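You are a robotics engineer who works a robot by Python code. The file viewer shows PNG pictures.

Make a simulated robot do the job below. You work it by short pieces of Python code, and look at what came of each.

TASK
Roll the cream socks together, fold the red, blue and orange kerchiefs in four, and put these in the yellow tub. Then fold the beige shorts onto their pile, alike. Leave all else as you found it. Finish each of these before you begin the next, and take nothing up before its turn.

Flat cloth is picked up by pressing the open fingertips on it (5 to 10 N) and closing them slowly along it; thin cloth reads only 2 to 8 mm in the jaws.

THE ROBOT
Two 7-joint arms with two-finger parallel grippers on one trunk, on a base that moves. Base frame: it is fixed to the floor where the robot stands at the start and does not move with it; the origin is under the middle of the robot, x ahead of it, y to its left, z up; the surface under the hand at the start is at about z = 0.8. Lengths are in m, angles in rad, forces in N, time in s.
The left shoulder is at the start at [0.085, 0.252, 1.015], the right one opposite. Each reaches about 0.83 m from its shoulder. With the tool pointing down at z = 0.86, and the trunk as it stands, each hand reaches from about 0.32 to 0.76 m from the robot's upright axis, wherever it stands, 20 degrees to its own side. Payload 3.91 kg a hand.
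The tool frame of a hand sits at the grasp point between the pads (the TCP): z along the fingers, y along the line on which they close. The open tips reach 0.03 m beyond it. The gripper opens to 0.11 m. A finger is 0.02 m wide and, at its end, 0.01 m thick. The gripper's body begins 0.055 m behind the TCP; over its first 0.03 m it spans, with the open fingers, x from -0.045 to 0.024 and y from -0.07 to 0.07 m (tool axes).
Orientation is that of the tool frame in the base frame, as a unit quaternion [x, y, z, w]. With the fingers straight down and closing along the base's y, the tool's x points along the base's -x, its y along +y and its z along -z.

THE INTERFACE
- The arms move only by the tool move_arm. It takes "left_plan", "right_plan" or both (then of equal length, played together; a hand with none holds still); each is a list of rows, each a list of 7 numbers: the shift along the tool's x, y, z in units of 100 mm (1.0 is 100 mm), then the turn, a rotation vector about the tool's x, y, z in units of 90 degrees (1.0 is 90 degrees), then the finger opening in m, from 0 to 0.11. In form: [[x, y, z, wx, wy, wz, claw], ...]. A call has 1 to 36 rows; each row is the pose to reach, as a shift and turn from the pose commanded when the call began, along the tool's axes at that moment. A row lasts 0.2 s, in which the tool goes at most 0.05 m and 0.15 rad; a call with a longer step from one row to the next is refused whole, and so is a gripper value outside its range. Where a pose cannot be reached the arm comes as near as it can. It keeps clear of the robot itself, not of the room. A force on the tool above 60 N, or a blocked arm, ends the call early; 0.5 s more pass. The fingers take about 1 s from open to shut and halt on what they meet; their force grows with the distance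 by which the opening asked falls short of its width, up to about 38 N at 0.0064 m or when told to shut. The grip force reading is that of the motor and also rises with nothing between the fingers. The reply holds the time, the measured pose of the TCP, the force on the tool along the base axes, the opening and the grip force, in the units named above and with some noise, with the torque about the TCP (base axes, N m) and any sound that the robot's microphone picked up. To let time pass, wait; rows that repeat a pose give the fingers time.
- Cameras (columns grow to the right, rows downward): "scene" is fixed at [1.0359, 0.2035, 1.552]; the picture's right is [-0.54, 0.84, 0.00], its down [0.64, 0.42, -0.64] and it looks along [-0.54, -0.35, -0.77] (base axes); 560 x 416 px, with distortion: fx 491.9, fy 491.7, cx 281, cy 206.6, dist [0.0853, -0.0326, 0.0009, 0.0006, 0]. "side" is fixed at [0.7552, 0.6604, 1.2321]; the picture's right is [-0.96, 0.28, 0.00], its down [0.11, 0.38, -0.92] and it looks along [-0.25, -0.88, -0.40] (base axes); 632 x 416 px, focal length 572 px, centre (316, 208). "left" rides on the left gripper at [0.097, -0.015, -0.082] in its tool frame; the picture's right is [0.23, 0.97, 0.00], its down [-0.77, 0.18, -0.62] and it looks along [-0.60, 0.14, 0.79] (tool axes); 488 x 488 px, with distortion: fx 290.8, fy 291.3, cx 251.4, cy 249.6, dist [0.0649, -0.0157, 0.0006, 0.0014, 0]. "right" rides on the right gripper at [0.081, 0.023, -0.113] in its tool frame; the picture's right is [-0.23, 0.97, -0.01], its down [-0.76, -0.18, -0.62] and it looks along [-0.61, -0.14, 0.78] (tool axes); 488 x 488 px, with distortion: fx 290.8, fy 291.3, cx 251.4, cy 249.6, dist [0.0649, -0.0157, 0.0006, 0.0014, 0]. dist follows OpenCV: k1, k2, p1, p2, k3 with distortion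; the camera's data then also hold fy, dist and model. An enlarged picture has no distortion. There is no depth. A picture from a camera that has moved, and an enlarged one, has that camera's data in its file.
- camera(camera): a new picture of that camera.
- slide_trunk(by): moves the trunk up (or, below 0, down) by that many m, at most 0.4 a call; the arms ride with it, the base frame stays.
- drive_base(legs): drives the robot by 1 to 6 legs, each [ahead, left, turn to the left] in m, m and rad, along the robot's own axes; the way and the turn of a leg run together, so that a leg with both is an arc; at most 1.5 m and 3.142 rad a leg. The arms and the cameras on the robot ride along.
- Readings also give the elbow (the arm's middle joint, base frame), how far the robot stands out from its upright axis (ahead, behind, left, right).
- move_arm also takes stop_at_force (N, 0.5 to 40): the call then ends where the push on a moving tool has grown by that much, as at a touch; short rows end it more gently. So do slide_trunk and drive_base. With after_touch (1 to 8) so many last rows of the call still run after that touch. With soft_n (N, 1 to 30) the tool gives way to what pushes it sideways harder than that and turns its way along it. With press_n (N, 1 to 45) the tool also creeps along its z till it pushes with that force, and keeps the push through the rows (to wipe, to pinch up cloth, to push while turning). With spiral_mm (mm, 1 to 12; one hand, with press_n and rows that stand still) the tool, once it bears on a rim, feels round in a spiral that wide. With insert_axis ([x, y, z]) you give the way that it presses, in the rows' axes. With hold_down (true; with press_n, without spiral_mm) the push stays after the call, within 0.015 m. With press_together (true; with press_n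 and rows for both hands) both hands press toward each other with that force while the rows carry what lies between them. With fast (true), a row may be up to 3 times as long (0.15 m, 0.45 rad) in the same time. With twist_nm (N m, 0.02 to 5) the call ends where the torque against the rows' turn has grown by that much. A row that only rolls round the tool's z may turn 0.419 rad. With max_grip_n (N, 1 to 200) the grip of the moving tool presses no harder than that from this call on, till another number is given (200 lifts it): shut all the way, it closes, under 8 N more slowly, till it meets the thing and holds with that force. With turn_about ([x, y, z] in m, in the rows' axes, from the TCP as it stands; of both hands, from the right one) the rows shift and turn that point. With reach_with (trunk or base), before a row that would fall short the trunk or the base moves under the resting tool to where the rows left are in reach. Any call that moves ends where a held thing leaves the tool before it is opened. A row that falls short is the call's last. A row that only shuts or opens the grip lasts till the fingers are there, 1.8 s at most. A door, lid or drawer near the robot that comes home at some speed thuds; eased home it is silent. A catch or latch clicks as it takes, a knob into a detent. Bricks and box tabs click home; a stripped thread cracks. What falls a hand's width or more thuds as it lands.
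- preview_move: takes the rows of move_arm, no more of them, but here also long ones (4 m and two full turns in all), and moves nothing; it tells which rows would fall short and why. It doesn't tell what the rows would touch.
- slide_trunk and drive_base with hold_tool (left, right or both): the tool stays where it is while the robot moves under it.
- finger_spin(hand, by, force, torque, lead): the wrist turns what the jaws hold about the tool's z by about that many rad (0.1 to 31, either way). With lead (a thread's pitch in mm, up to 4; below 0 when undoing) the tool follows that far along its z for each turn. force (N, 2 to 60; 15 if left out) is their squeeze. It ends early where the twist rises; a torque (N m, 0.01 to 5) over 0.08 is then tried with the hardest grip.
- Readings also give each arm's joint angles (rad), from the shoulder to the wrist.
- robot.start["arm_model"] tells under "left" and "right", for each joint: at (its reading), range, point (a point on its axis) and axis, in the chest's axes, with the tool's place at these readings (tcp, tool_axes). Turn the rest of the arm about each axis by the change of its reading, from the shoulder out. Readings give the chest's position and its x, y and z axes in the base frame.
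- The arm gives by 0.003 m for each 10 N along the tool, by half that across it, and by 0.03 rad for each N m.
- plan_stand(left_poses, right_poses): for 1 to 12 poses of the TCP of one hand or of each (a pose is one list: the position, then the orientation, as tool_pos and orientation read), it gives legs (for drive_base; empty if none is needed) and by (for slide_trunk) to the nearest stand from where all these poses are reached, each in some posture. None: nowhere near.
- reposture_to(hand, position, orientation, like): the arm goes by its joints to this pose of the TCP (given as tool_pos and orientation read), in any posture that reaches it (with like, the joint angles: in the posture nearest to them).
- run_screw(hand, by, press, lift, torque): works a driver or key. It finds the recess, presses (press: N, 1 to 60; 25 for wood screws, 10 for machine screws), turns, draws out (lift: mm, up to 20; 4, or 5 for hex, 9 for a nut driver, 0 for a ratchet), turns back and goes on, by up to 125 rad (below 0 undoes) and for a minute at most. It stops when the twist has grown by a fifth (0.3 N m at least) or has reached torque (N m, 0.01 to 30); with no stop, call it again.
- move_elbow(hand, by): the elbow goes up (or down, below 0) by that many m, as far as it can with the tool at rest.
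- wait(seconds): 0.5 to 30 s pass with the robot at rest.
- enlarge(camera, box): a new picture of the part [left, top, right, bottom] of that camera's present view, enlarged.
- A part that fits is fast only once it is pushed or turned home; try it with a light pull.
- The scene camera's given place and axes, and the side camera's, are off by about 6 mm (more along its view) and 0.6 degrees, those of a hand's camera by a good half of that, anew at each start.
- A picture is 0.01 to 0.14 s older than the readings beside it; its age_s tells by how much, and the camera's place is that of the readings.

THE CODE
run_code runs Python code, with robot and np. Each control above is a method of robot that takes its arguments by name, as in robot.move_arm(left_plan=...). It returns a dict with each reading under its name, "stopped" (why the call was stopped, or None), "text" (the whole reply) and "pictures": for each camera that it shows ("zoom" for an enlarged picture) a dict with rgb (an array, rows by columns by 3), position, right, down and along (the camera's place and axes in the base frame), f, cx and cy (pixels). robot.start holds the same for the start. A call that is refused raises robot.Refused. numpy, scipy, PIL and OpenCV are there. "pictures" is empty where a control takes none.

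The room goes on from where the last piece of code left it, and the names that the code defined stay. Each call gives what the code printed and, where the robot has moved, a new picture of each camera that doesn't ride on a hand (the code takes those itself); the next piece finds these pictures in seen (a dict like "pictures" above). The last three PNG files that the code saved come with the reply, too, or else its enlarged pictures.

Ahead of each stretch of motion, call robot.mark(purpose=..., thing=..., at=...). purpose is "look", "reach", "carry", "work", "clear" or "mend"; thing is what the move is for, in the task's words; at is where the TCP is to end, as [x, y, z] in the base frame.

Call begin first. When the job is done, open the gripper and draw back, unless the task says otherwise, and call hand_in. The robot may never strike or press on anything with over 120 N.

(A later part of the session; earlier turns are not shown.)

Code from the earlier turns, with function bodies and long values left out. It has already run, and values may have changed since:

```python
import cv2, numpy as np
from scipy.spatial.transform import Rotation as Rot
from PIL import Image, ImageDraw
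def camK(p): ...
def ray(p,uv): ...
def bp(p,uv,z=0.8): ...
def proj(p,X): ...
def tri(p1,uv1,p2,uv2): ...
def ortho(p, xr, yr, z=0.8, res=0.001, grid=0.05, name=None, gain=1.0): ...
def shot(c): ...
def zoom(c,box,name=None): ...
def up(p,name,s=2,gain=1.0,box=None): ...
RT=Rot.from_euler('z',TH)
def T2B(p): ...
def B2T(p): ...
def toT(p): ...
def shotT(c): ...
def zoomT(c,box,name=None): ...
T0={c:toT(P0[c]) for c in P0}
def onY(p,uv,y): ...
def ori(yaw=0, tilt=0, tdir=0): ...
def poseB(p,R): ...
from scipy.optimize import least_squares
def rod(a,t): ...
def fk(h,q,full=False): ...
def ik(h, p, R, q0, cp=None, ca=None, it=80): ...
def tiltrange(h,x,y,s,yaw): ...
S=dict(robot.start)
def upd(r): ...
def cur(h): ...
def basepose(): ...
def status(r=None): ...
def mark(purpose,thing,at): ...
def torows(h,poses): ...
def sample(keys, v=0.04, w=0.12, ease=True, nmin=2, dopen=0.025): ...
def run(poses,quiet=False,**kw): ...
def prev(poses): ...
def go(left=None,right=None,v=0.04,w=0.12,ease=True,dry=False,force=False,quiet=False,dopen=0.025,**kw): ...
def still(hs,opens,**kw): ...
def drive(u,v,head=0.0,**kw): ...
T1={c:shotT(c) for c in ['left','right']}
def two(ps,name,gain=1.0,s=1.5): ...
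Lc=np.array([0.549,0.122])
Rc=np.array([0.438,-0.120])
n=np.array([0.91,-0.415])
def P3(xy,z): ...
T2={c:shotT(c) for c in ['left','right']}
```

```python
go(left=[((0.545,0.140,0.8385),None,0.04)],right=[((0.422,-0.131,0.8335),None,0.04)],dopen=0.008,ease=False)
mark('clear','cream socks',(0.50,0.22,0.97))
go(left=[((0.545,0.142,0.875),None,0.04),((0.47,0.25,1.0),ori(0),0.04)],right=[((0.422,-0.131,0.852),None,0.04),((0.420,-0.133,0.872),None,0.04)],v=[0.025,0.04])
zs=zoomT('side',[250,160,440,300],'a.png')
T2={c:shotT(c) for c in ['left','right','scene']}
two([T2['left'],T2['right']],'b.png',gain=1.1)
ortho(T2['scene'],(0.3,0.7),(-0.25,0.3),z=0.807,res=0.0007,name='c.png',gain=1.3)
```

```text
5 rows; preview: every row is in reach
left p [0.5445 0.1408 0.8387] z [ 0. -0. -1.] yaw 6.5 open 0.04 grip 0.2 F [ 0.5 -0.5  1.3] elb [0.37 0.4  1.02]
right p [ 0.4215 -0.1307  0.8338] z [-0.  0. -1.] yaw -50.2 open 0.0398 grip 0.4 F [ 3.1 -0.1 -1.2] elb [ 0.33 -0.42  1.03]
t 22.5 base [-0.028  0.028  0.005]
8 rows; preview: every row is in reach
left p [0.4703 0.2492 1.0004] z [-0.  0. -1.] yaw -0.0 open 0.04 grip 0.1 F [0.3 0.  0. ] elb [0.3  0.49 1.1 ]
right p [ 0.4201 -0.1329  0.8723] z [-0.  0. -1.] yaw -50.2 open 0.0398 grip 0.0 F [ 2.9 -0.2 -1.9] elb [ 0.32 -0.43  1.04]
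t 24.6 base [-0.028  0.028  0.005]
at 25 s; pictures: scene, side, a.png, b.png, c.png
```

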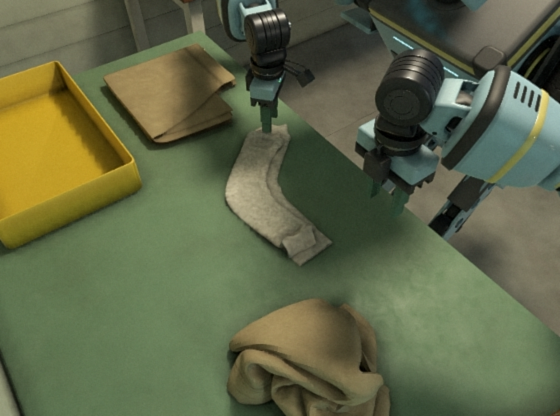

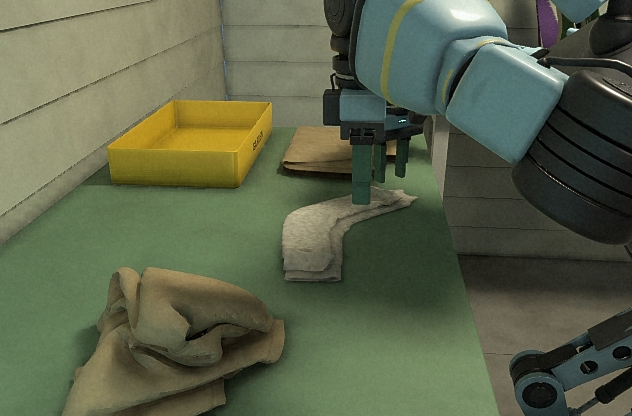

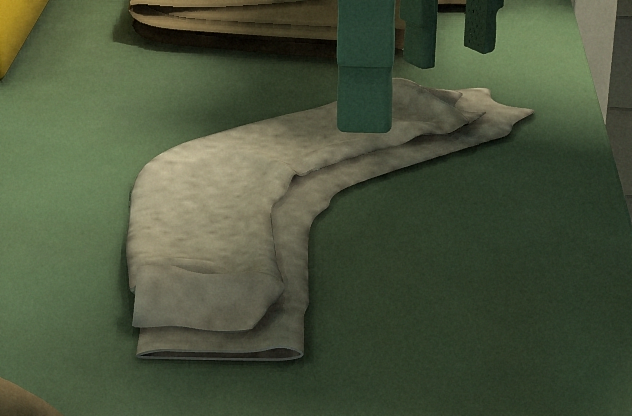

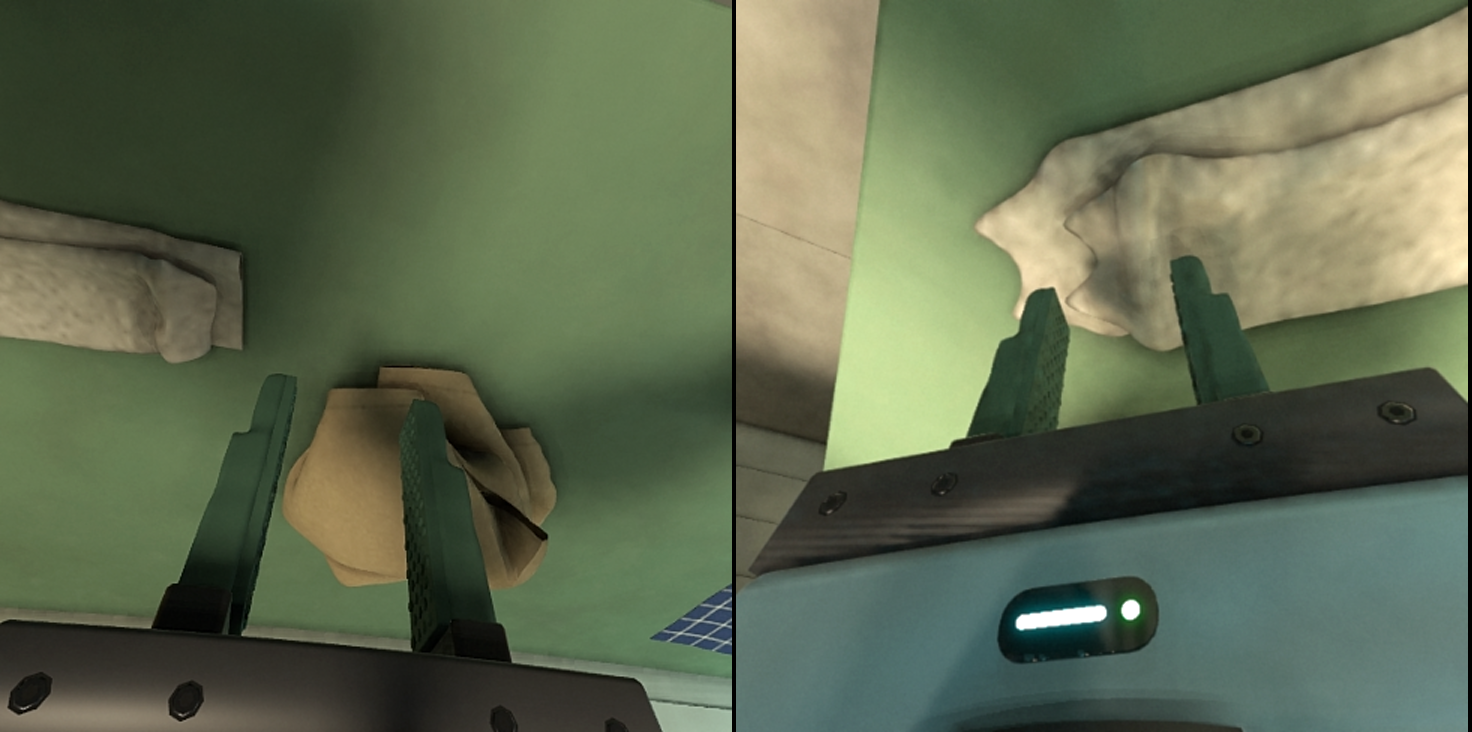

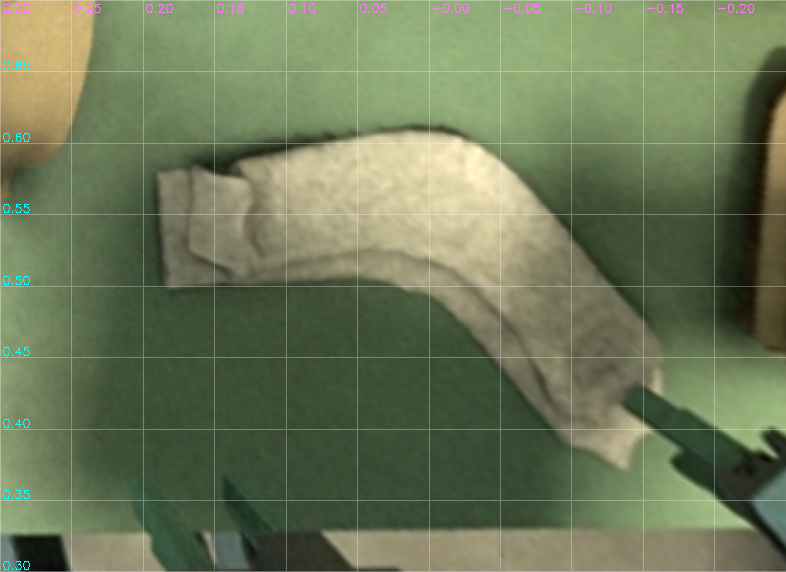

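```python
ortho(T2['right'],(0.33,0.53),(-0.22,-0.02),z=0.803,res=0.00025,grid=0.02,name='a.png')
def toolcam(h):
    p=shotT(h); P,R=cur(h); q=dict(p); q['position']=R.inv().apply(p['position']-P)
    for k in('right','down','along'): q[k]=R.inv().apply(p[k])
    return q
tl=toolcam('left'); tr=toolcam('right')
print(tl['position'],tr['position'])
print('rail',bp(tl,[(425,454)],z=-0.055),bp(tr,[(457,246),(44,317)],z=-0.055))
def tippts(o): return np.array([[x,s*(o/2+t),0.03] for s in(-1,1) for x in(0.01,-0.01) for t in(0,0.01)])
ims=[]
for h,t in(('left',tl),('right',tr)):
    im=cv2.resize(t['rgb'],None,fx=4,fy=4,interpolation=cv2.INTER_CUBIC)
    for u in proj(t,tippts(S[h+'_opening'])): cv2.circle(im,(int(u[0]*4+1.5),int(u[1]*4+1.5)),3,(255,0,0),-1)
    ims.append(im[600:1250,650:1400])
Image.fromarray(np.hstack(ims)).save('b.png')
```

```text
[ 0.10402204 -0.01361386 -0.08547016] [ 0.08190263  0.01852252 -0.11237854]
rail [[ 0.02380919  0.05356771 -0.055     ]] [[ 0.02642765  0.05750272 -0.055     ]
 [ 0.02637064 -0.05772378 -0.055     ]]
at 25 s; pictures: a.png, b.png
```

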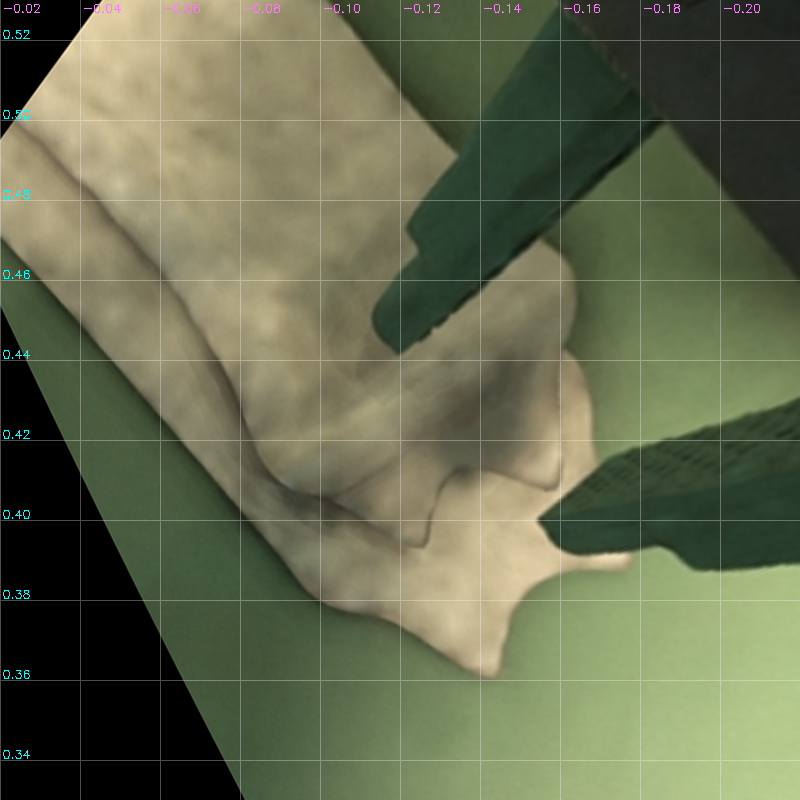

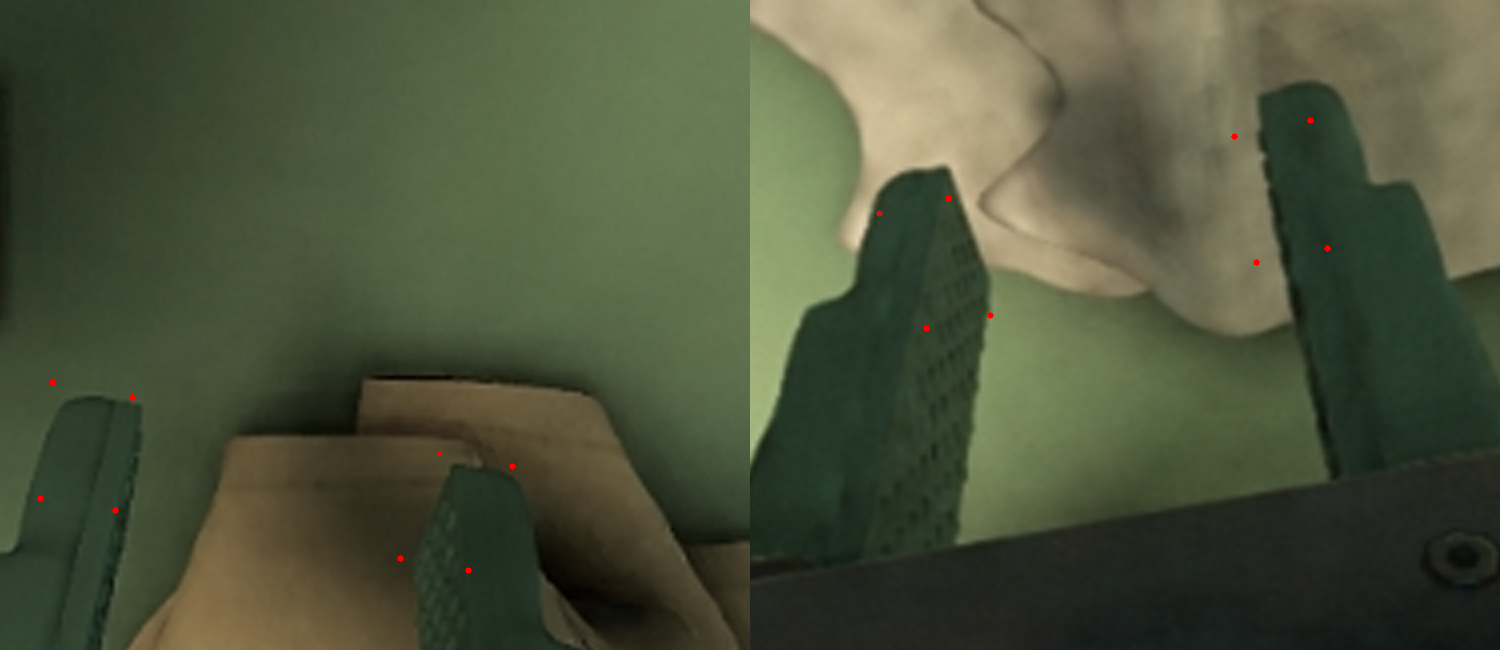

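```python
for i in range(3):
  for h in ('left','right'):
    r=robot.camera(camera=h); p=toT(r['pictures'][h]); P,R=cur(h)
    print(h,R.inv().apply(p['position']-P).round(4),R.inv().apply(p['along']).round(3),R.inv().apply(p['right']).round(3))
print(r['text']); print(r.keys())
for nm,TT in(('T0',T0),):
  for h in ('left','right'):
    P=B2T(robot.start[h+'_tool_pos']);R=RT.inv()*Rot.from_quat(robot.start[h+'_orientation']); p=TT[h]
    print(nm,h,R.inv().apply(p['position']-P).round(4),R.inv().apply(p['along']).round(3),R.inv().apply(p['right']).round(3))
print(S['text'])
```

```text
left [ 0.104  -0.0136 -0.0855] [-0.599  0.144  0.788] [ 0.232  0.973 -0.001]
right [ 0.0819  0.0185 -0.1124] [-0.61  -0.138  0.78 ] [-0.228  0.974 -0.006]
left [ 0.104  -0.0136 -0.0855] [-0.599  0.144  0.788] [ 0.232  0.973 -0.001]
right [ 0.0819  0.0185 -0.1124] [-0.61  -0.138  0.78 ] [-0.228  0.974 -0.006]
left [ 0.104  -0.0136 -0.0855] [-0.599  0.144  0.788] [ 0.232  0.973 -0.001]
right [ 0.0819  0.0185 -0.1124] [-0.61  -0.138  0.78 ] [-0.228  0.974 -0.006]
taken
dict_keys(['stopped', 'text', 'taken', 'pictures'])
T0 left [ 0.0972 -0.0154 -0.0822] [-0.601  0.142  0.786] [0.231 0.973 0.   ]
T0 right [ 0.0806  0.0231 -0.1124] [-0.608 -0.136  0.782] [-0.227  0.974 -0.007]
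time: 24.6
left_tool_pos: [0.5288, 0.0604, 1.0004]
left_orientation: [0.186, 0.983, 0.001, -0.002]
left_ft_force: [0.3, -0.1, 0.0]
left_wrist_torque: [0.01, 0.03, -0.01]
left_opening: 0.04
left_gripper_force: 0.1
left_joint angles: [2.515, 0.766, -1.485, 1.782, -1.255, 1.831, -2.082]
left_elbow: [0.4609, 0.3479, 1.1041]
right_tool_pos: [0.3426, -0.277, 0.8723]
right_orientation: [0.585, 0.811, 0.0, -0.002]
right_ft_force: [2.6, -1.2, -1.9]
right_wrist_torque: [0.16, 0.36, 0.01]
right_opening: 0.0398
right_gripper_force: 0.0
right_joint angles: [2.283, 0.75, -1.541, 2.093, -1.452, 1.62, -0.913]
right_elbow: [0.1469, -0.5151, 1.044]
left joints allow a turn about the tool's z of: [0.873, -5.236]
right joints allow a turn about the tool's z of: [3.84, -2.094]
trunk travel left (down, up): [-0.275, 0.24]
robot x, y, heading: [-0.0156, 0.0366, -0.369]
stands out: [0.55, 0.32, 0.53, 0.52]
chest position: [0.0512, 0.0111, 1.0272]
chest axes: [[0.7655, -0.2947, -0.572], [0.3594, 0.9332, 0.0001], [0.5338, -0.2056, 0.8202]]
at 25 s; pictures: none, as the robot has not moved
```

```python
r=upd(robot.wait(seconds=0.5)); status(r); print(S['chest position'],S['chest axes'])
for h in ('left','right'):
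    t=toolcam(h); print(h,t['position'].round(4))
print(B2T(T2B(T1['left']['position']))-np.array([0.6128,0.1932,1.044]),T1['right']['position']-np.array([0.5464,-0.1326,1.0419]))
```

```text
left p [0.4705 0.2493 0.9999] z [-0.01  0.   -1.  ] yaw -0.0 open 0.04 grip 0.1 F [0.1 0.  0. ] elb [0.3  0.49 1.1 ]
right p [ 0.4201 -0.1328  0.8724] z [-0.  0. -1.] yaw -50.2 open 0.0398 grip 0.1 F [ 2.9 -0.2 -1.9] elb [ 0.33 -0.43  1.04]
t 25.1 base [-0.028  0.028  0.005]
[0.0512, 0.0112, 1.0272] [[0.7655, -0.2947, -0.572], [0.3593, 0.9332, 0.0], [0.5338, -0.2055, 0.8203]]
left [ 0.1042 -0.0137 -0.0851]
right [ 0.082   0.0186 -0.1123]
[-0.10077702 -0.01402165  0.0877    ] [-0.08071013  0.02274541  0.1124    ]
at 25 s; pictures: scene, side
```

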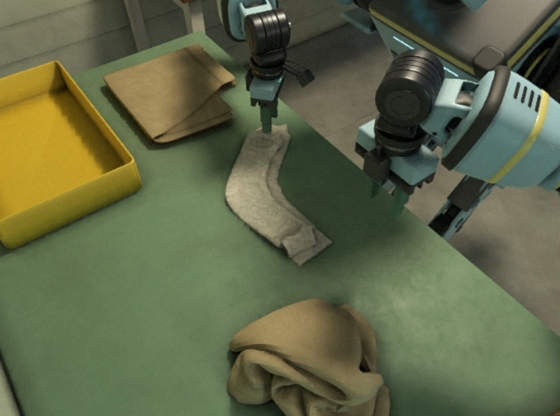

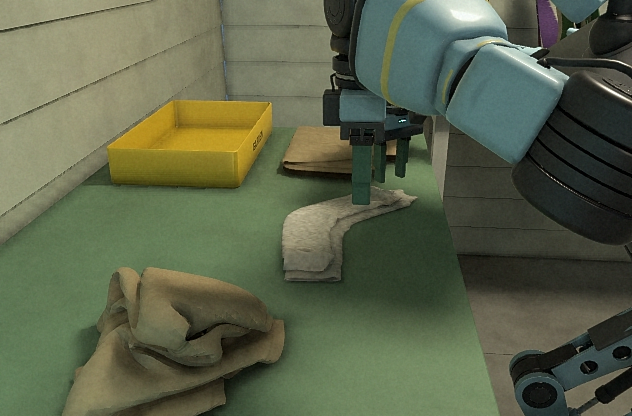

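```python
def intool(p,P,R):
    q=dict(p); q['position']=R.inv().apply(p['position']-P)
    for k in('right','down','along'): q[k]=R.inv().apply(p[k])
    return q
def corr(p,x):
    q=dict(p); M=np.array([p['right'],p['down'],p['along']]); q['position']=p['position']+x[:3]@M
    M2=Rot.from_rotvec(x[3:6]).as_matrix()@M; q['right'],q['down'],q['along']=M2; return q
CC={}
for h,t,o110,o40 in(('left',tl,[(256,462),(258,522),(694,547),(667,598)],[(141,403),None,(453,464),(415,560)]),('right',tr,[(283,413),(314,467),(702,319),(704,388)],[(947-750,166),(988-750,272),(1260-750,95),None])):
    t0=intool(T0[h],B2T(robot.start[h+'_tool_pos']),RT.inv()*Rot.from_quat(robot.start[h+'_orientation']))
    def res(x):
        out=[]
        for cam,o,obs,f in((t0,0.11,o110,lambda u:(np.array(u)-0.5)/2),(t,0.04,o40,lambda u:(np.array(u)+[650,600]-1.5)/4)):
            X=np.array([[xx,s*(o/2+x[6]),0.03] for s in(-1,1) for xx in(0.01,-0.01)]); uv=proj(corr(cam,x),X)
            for a,b in zip(uv,obs):
                if b is not None: out+=list(a-f(b))
        return np.r_[out,x[:3]/0.004,x[3:6]/0.006,x[6]/0.001]
    s=least_squares(res,np.zeros(7)); print(h,s.x.round(4),res(s.x).round(1)); CC[h]=s.x
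```

```text
left [-0.001  -0.0012 -0.003   0.      0.0021  0.0066  0.0008] [ 0.1 -0.5 -0.1  1.   0.9 -0.9 -0.9 -1.   0.1  0.3  0.1 -0.2 -0.3  1.4
 -0.3 -0.3 -0.7  0.   0.4  1.1  0.8]
right [-0.0016  0.0036  0.0032  0.0038  0.0006  0.0003  0.0014] [ 0.1 -1.9  0.2 -0.1 -0.3 -1.  -0.9 -0.1 -0.1 -0.2  0.4  3.7  0.5  0.1
 -0.4  0.9  0.8  0.6  0.1  0.   1.4]
at 25 s; pictures: none, as the robot has not moved
```

```python
def shotT(c):
    p=toT(shot(c)); return corr(p,CC[c]) if c in CC else p
def zoomT(c,box,name=None):
    p=toT(zoom(c,box,name)); return corr(p,CC[c]) if c in CC else p
uv=proj(T2['right'],[(0.385,-0.153,0.803),(0.412,-0.135,0.803)])
pr=corr(T2['right'],CC['right']); N=bp(pr,uv,0.802); print(N)
def hd(a): return np.array([np.cos(np.radians(a)),np.sin(np.radians(a)),0])
def tipk(tip,s,lean,o,yaw=None):
    R=ori(s-90 if yaw is None else yaw,lean,s); return (np.array(tip,float)-R.apply([0,0,0.03]),R,o)
s1=42; c1=N[0]+0.036*hd(s1)+0.003*hd(s1-90); print(c1)
mark('reach','cream socks',P3(c1,0.832))
go(right=[tipk(P3(c1,0.822),s1,3,0.05),tipk(P3(c1,0.811),s1,3,0.05)],v=0.015)
r=still(['right'],[0.05]*4+[0.044,0.037,0.03,0.023,0.016,0.009,0.0],press_n=6)
two([shotT('right'),zoomT('side',[320,150,450,240])],'a.png',gain=1.1,s=1.4)
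```

```text
[[ 0.38598844 -0.1592991   0.802     ]
 [ 0.41314957 -0.1411802   0.802     ]]
[ 0.41474905 -0.13743983  0.802     ]
4 rows; preview: every row is in reach
left p [0.4706 0.2495 0.9998] z [-0.01  0.   -1.  ] yaw -0.0 open 0.04 grip 0.1 F [ 0.4 -0.  -0.2] elb [0.3  0.49 1.1 ]
right p [ 0.4134 -0.139   0.8402] z [ 0.05  0.04 -1.  ] yaw -47.9 open 0.0498 grip 0.1 F [ 2.9 -0.  -1.8] elb [ 0.31 -0.44  1.03]
t 26.5 base [-0.028  0.028  0.005]
left p [0.4703 0.2496 1.0001] z [-0. -0. -1.] yaw -0.0 open 0.04 grip 0.1 F [ 0.1 -0.4  0. ] elb [0.3  0.49 1.1 ]
right p [ 0.4141 -0.1373  0.8315] z [ 0.05  0.04 -1.  ] yaw -47.9 open 0.0075 grip 4.1 F [4.1 0.6 6.7] elb [ 0.32 -0.44  1.02]
t 34.6 base [-0.028  0.028  0.005]
at 35 s; pictures: scene, side, a.png
```

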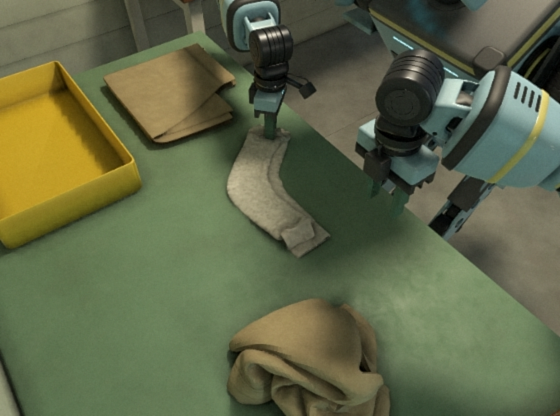

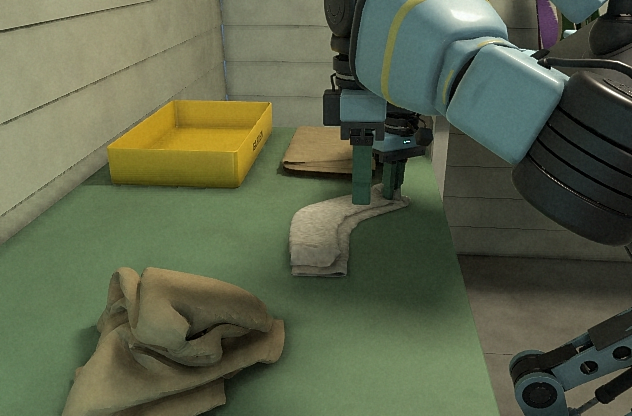

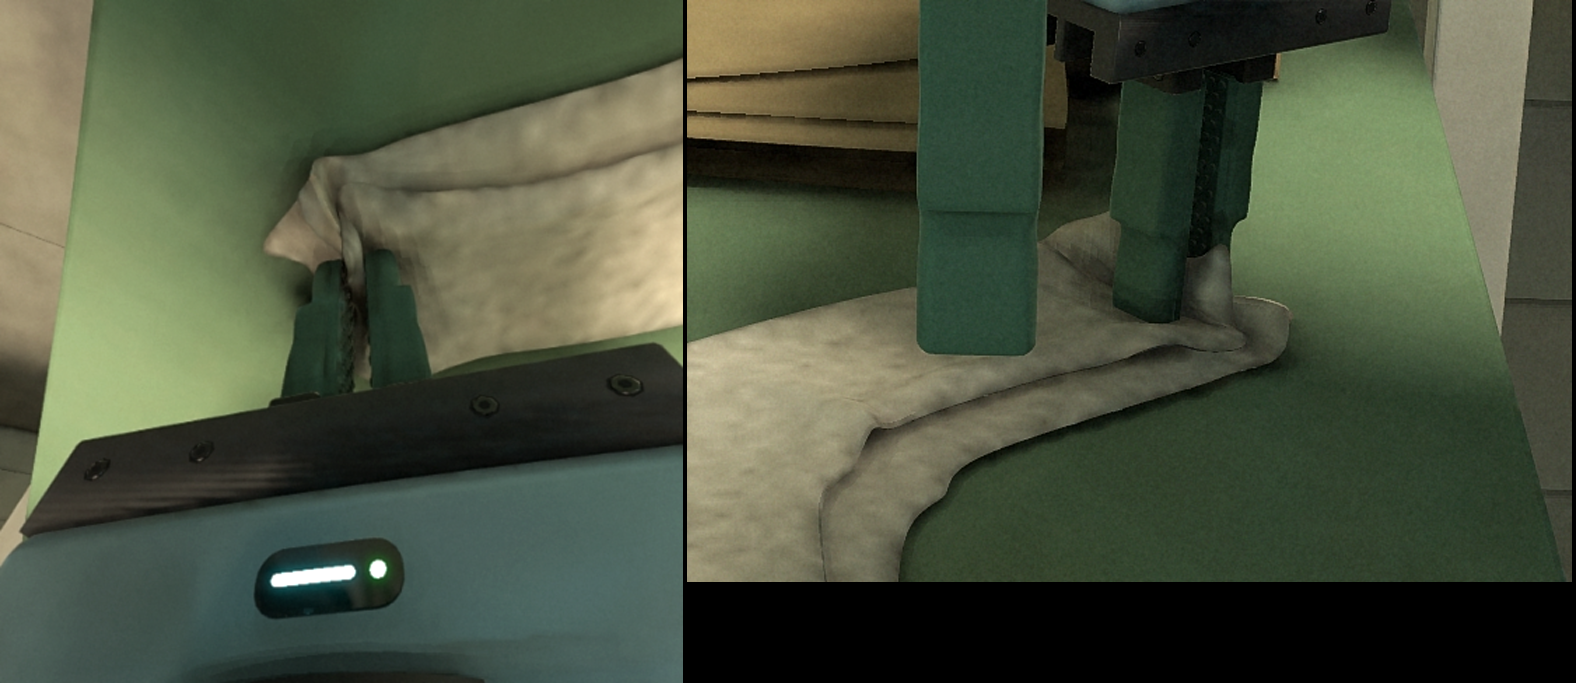

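```python
def tip(h):
    P,R=cur(h); return P+R.apply([0,0,0.03])
t0=tip('right'); d=hd(s1); up_=np.array([0,0,1.]); print(t0)
mark('work','cream socks',t0+0.07*d+0.04*up_)
go(right=[tipk(t0+0.004*d+0.022*up_,s1,-15,0),tipk(t0+0.022*d+0.040*up_,s1,-45,0),tipk(t0+0.045*d+0.024*up_,s1,-56,0)],v=0.012,w=0.11)
two([shotT('right'),zoomT('side',[300,140,450,250])],'a.png',gain=1.1,s=1.4)
```

```text
[ 0.41555908 -0.13617343  0.80155344]
12 rows; preview: every row is in reach
left p [0.4707 0.2493 1.    ] z [-0.01  0.   -1.  ] yaw -0.0 open 0.04 grip 0.0 F [ 0.1 -0.3 -0.1] elb [0.3  0.49 1.1 ]
right p [ 0.4673 -0.09    0.8388] z [-0.62 -0.55 -0.56] yaw -47.5 open 0.0045 grip 38.0 F [ 3.  -2.2  0.1] elb [ 0.38 -0.17  1.08]
t 37.5 base [-0.028  0.028  0.005]
at 38 s; pictures: scene, side, a.png
```

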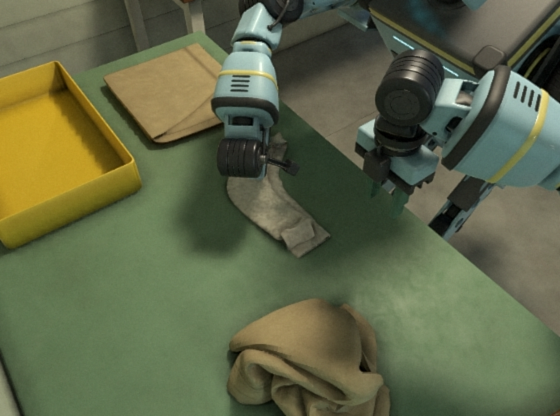

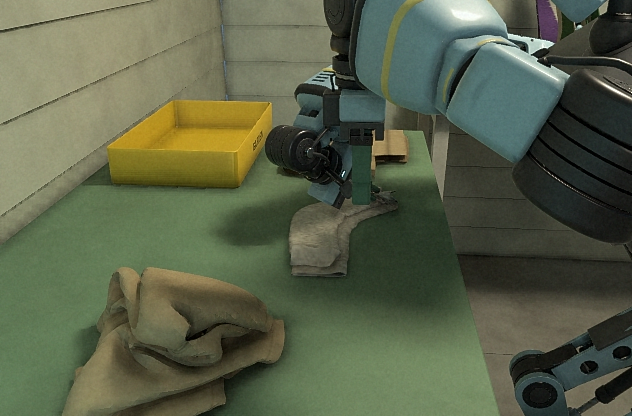

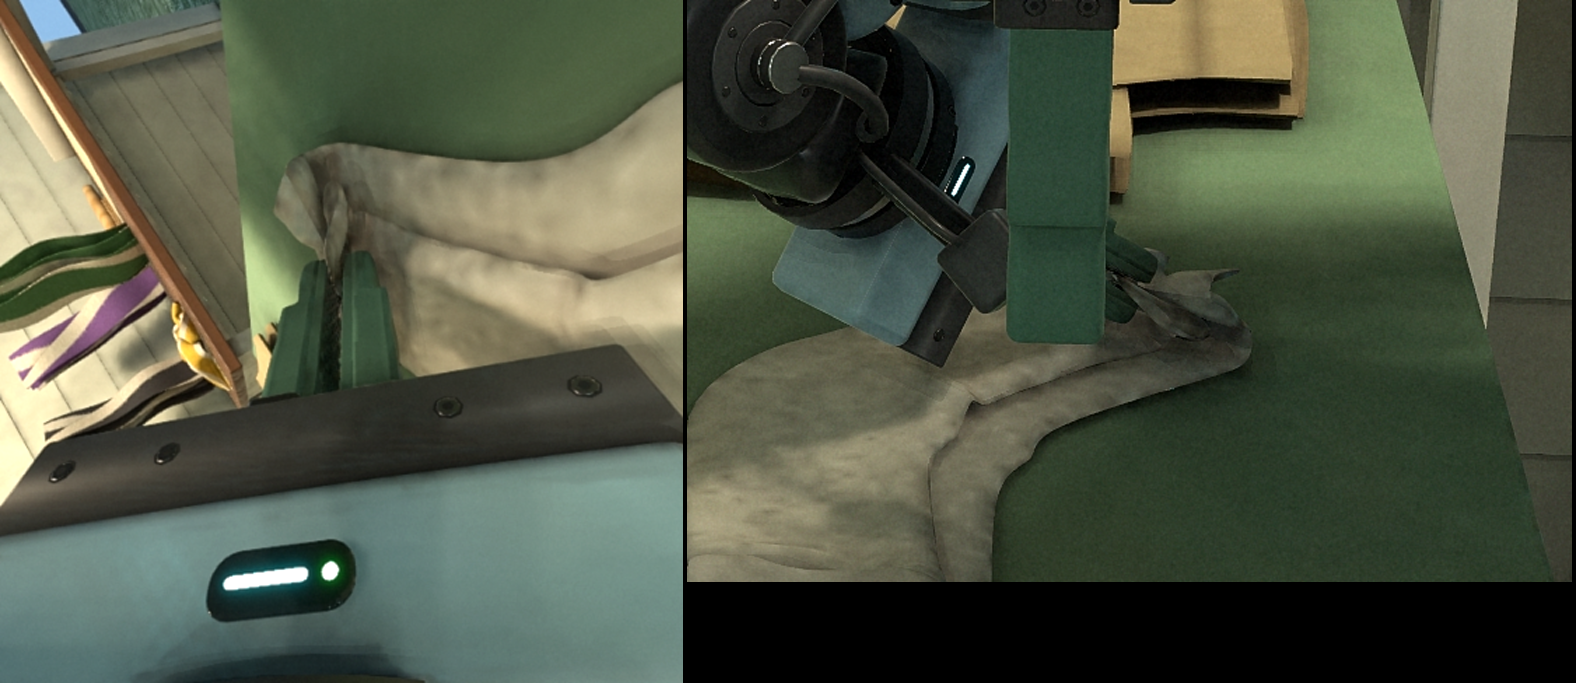

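```python
t1=t0+0.060*d+0.024*up_; zb=ori(s1-90,-56,s1).apply([0,0,1]); yb=ori(s1-90,-56,s1).apply([0,1,0])
go(right=[tipk(t1,s1,-56,0)],v=0.008,quiet=True)
mark('clear','cream socks',t1+0.09*up_)
go(right=[tipk(t1-0.005*yb,s1,-56,0.016),tipk(t1-0.005*yb-0.028*zb,s1,-54,0.018),tipk(t1+0.005*d+0.06*up_,s1,-20,0.03),tipk(t1-0.012*d+0.045*up_,s1,0,0.04)],v=[0.004,0.012,0.025,0.025],dopen=0.008)
pr=shotT('right'); two([pr,zoomT('side',[320,160,430,240])],'a.png',gain=1.1,s=1.4)
ortho(pr,(0.36,0.56),(-0.2,0.0),z=0.81,res=0.0003,grid=0.02,name='b.png')
```

```text
4 rows; preview: every row is in reach
14 rows; preview: right hand would fall short: row 4, 5 (row 4: the arm would meet the robot's body; short by 0.009 m and 0.0 rad; another posture of the arm reaches the last pose; with reach_with the robot looks for a place from which the rows are in reach)
Traceback (most recent call last):
  File "code23", line 5, in <module>
    go(right=[tipk(t1-0.005*yb,s1,-56,0.016),tipk(t1-0.005*yb-0.028*zb,s1,-54,0.018),tipk(t1+0.005*d+0.06*up_,s1,-20,0.03),tipk(t1-0.012*d+0.045*up_,s1,0,0.04)],v=[0.004,0.012,0.025,0.025],dopen=0.008)
    ~~^^^^^^^^^^^^^^^^^^^^^^^^^^^^^^^^^^^^^^^^^^^^^^^^^^^^^^^^^^^^^^^^^^^^^^^^^^^^^^^^^^^^^^^^^^^^^^^^^^^^^^^^^^^^^^^^^^^^^^^^^^^^^^^^^^^^^^^^^^^^^^^^^^^^^^^^^^^^^^^^^^^^^^^^^^^^^^^^^^^^^^^^^^^^^^^^^^^
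  File "code8", line 67, in go
    if not ok and not force: raise RuntimeError('would fall short')
                             ^^^^^^^^^^^^^^^^^^^^^^^^^^^^^^^^^^^^^^
RuntimeError: would fall short
at 39 s; pictures: scene, side
```

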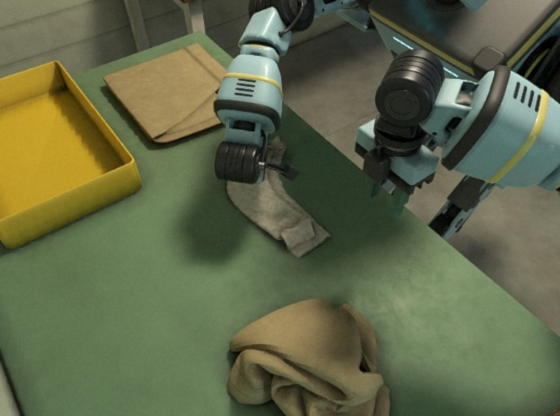

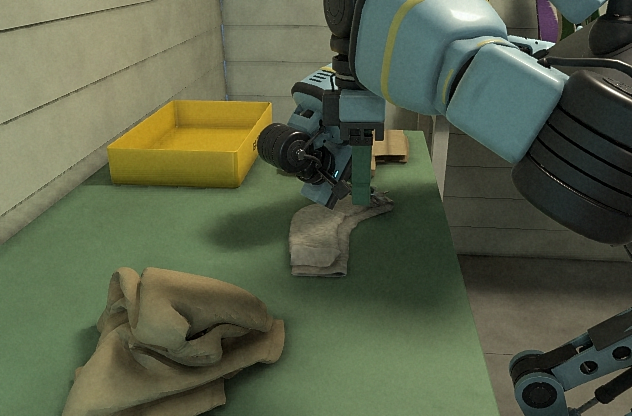

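```python
go(right=[tipk(t1-0.005*yb,s1,-53,0.016),tipk(t1-0.005*yb-0.028*zb,s1,-42,0.018),tipk(t1+0.005*d+0.055*up_,s1,-18,0.03),tipk(t1-0.012*d+0.045*up_,s1,0,0.04)],v=[0.004,0.012,0.025,0.025],dopen=0.008)
pr=shotT('right'); two([pr,zoomT('side',[320,160,430,240])],'a.png',gain=1.1,s=1.4)
ortho(pr,(0.36,0.56),(-0.2,0.0),z=0.81,res=0.0003,grid=0.02,name='b.png')
```

```text
12 rows; preview: every row is in reach
left p [0.4708 0.2495 0.9997] z [-0.01  0.   -1.  ] yaw -0.0 open 0.04 grip 0.1 F [ 0.2 -0.1 -0.2] elb [0.3  0.49 1.1 ]
right p [ 0.4521 -0.1052  0.9011] z [-0.  0. -1.] yaw -47.8 open 0.04 grip 0.2 F [ 2.7 -0.  -2. ] elb [ 0.33 -0.38  1.15]
t 42.5 base [-0.028  0.028  0.005]
at 42 s; pictures: scene, side, a.png, b.png
```

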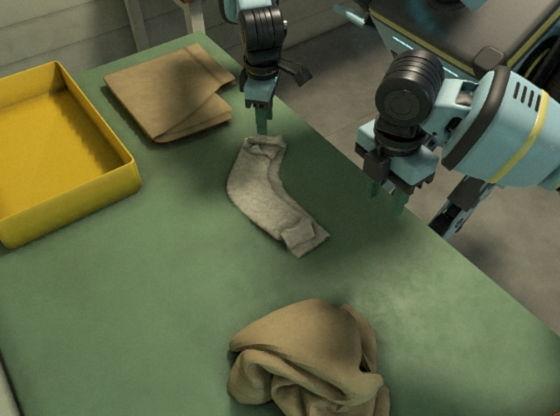

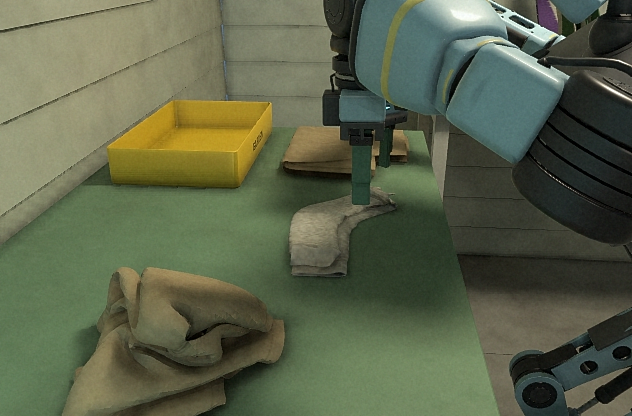

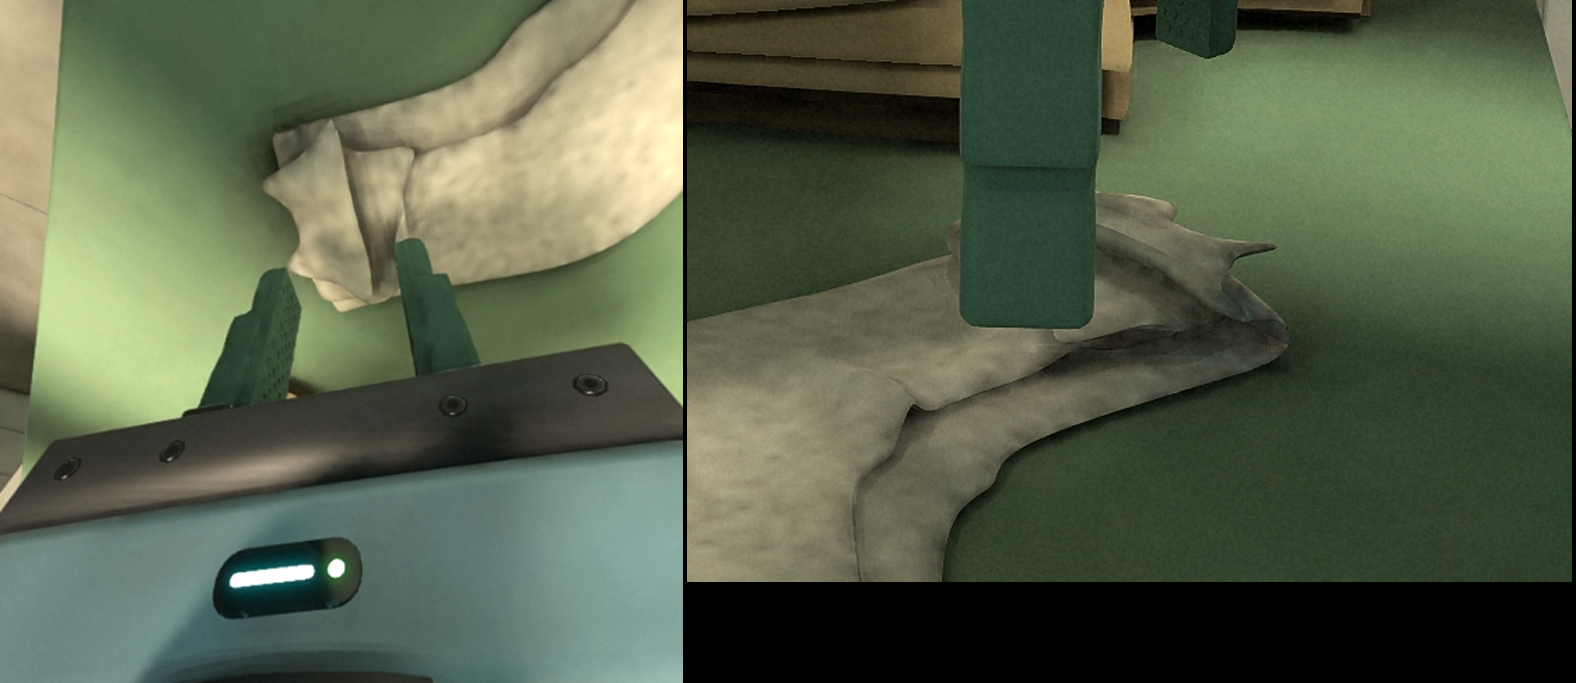

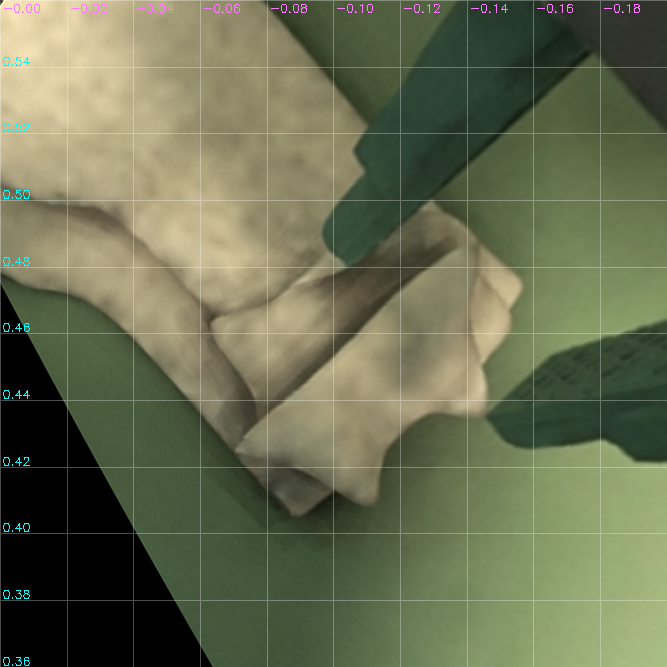

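```python
s2=44; d=hd(s2); cr=np.array([0.4385,-0.1215,0])   # middle of the fold's back edge
b0=cr+0.010*d
mark('reach','cream socks',P3(b0,0.835))
go(right=[tipk(P3(b0-0.003*d,0.83),s2,10,0.032),tipk(P3(b0,0.8065),s2,12,0.032)],v=[0.02,0.012])
pa=shotT('right')
go(right=[tipk(P3(b0+0.002*d,0.8065),s2,4,0.016),tipk(P3(b0+0.003*d,0.808),s2,-4,0.0)],dopen=0.005,ease=False)
pr=shotT('right'); two([pa,pr],'a.png',gain=1.1,s=1.5)
```

```text
6 rows; preview: every row is in reach
left p [0.4708 0.2496 0.9998] z [-0.01  0.   -1.  ] yaw -0.0 open 0.04 grip 0.1 F [ 0.5 -0.1  0. ] elb [0.3  0.49 1.1 ]
right p [ 0.4411 -0.1189  0.836 ] z [ 0.15  0.14 -0.98] yaw -46.0 open 0.032 grip 0.1 F [ 2.3  0.2 -1. ] elb [ 0.31 -0.42  1.11]
t 44.0 base [-0.028  0.028  0.005]
7 rows; preview: every row is in reach
left p [0.4708 0.2496 0.9997] z [-0.01  0.   -1.  ] yaw -0.0 open 0.04 grip 0.2 F [ 0.4 -0.4  0.2] elb [0.3  0.49 1.1 ]
right p [ 0.4497 -0.111   0.8385] z [-0.05 -0.04 -1.  ] yaw -46.1 open 0.0075 grip 16.7 F [ 2.8  0.5 -0.1] elb [ 0.34 -0.37  1.12]
t 45.9 base [-0.028  0.028  0.005]
at 46 s; pictures: scene, side, a.png
```

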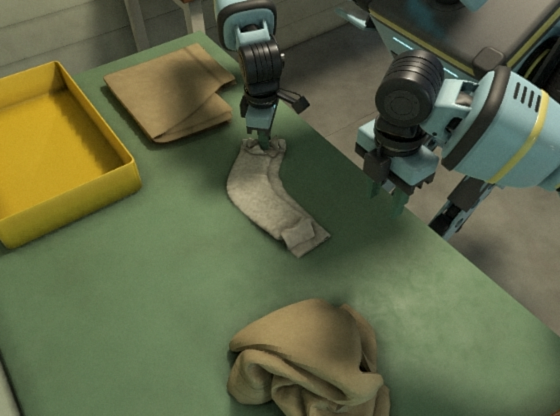

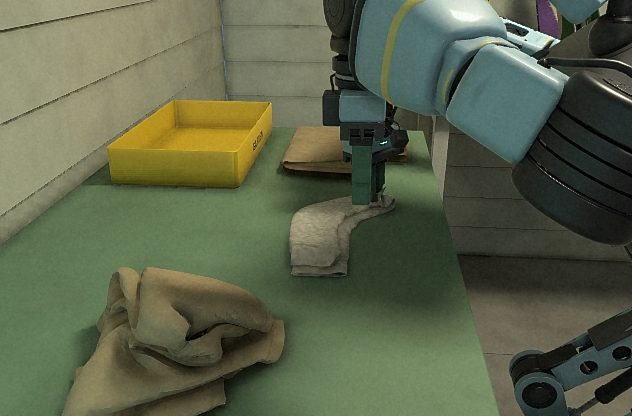

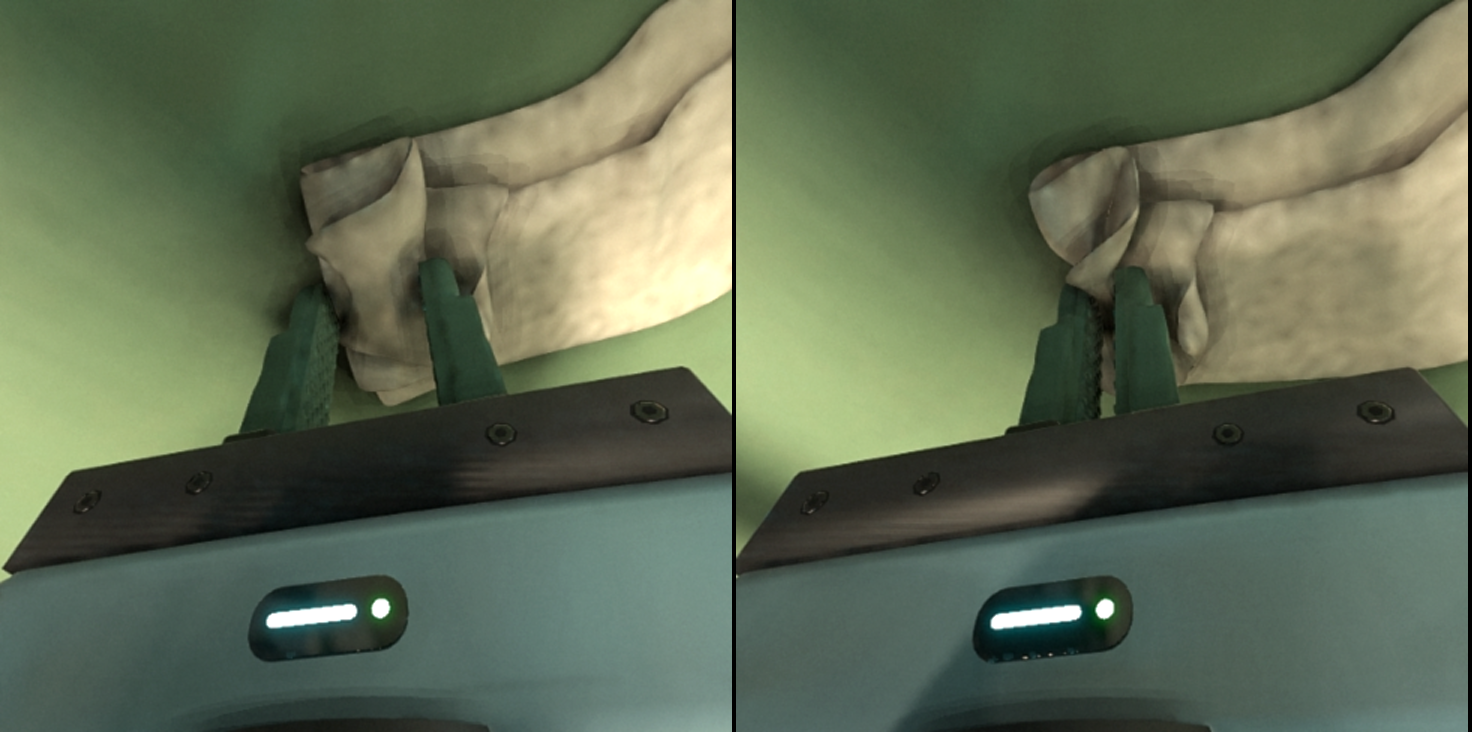

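```python
t0=tip('right'); print(t0)
mark('work','cream socks',t0+0.09*d+0.04*up_)
go(right=[tipk(t0+0.008*d+0.024*up_,s2,-14,0),tipk(t0+0.034*d+0.042*up_,s2,-32,0)],v=0.012,w=0.11)
pa=shotT('right'); two([pa,zoomT('side',[290,150,420,245])],'a.png',gain=1.1,s=1.4)
t1=t0+0.078*d+0.020*up_
for ln in(-50,-45,-40):
    print(ln); go(right=[tipk(t0+0.06*d+0.036*up_,s2,-40,0),tipk(t1,s2,ln,0)],v=0.012,w=0.11,dry=True)
```

```text
[ 0.44820099 -0.11217669  0.80856152]
7 rows; preview: every row is in reach
left p [0.4708 0.2494 0.9998] z [-0.01  0.   -1.  ] yaw -0.0 open 0.04 grip 0.1 F [ 0.5 -0.1 -0.2] elb [0.3  0.49 1.1 ]
right p [ 0.4839 -0.0772  0.8751] z [-0.38 -0.37 -0.85] yaw -46.1 open 0.007 grip 14.9 F [ 3.1 -0.8 -0.8] elb [ 0.38 -0.25  1.11]
t 47.7 base [-0.028  0.028  0.005]
-50
7 rows; preview: right hand would fall short: row 6, 7 (row 6: joint 6 at its end (1 is at the shoulder); short by 0.01 m and 0.052 rad; no clear posture reaches the last pose from here; it does with the base 0.1 m ahead and 0.0 to the left; it does with the tool turned by [0.105, -0.244, 0.0] rad about the base axes; with reach_with the robot looks for a place from which the rows are in reach)
-45
7 rows; preview: every row is in reach
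-40
7 rows; preview: every row is in reach
at 51 s; pictures: scene, side, a.png
```

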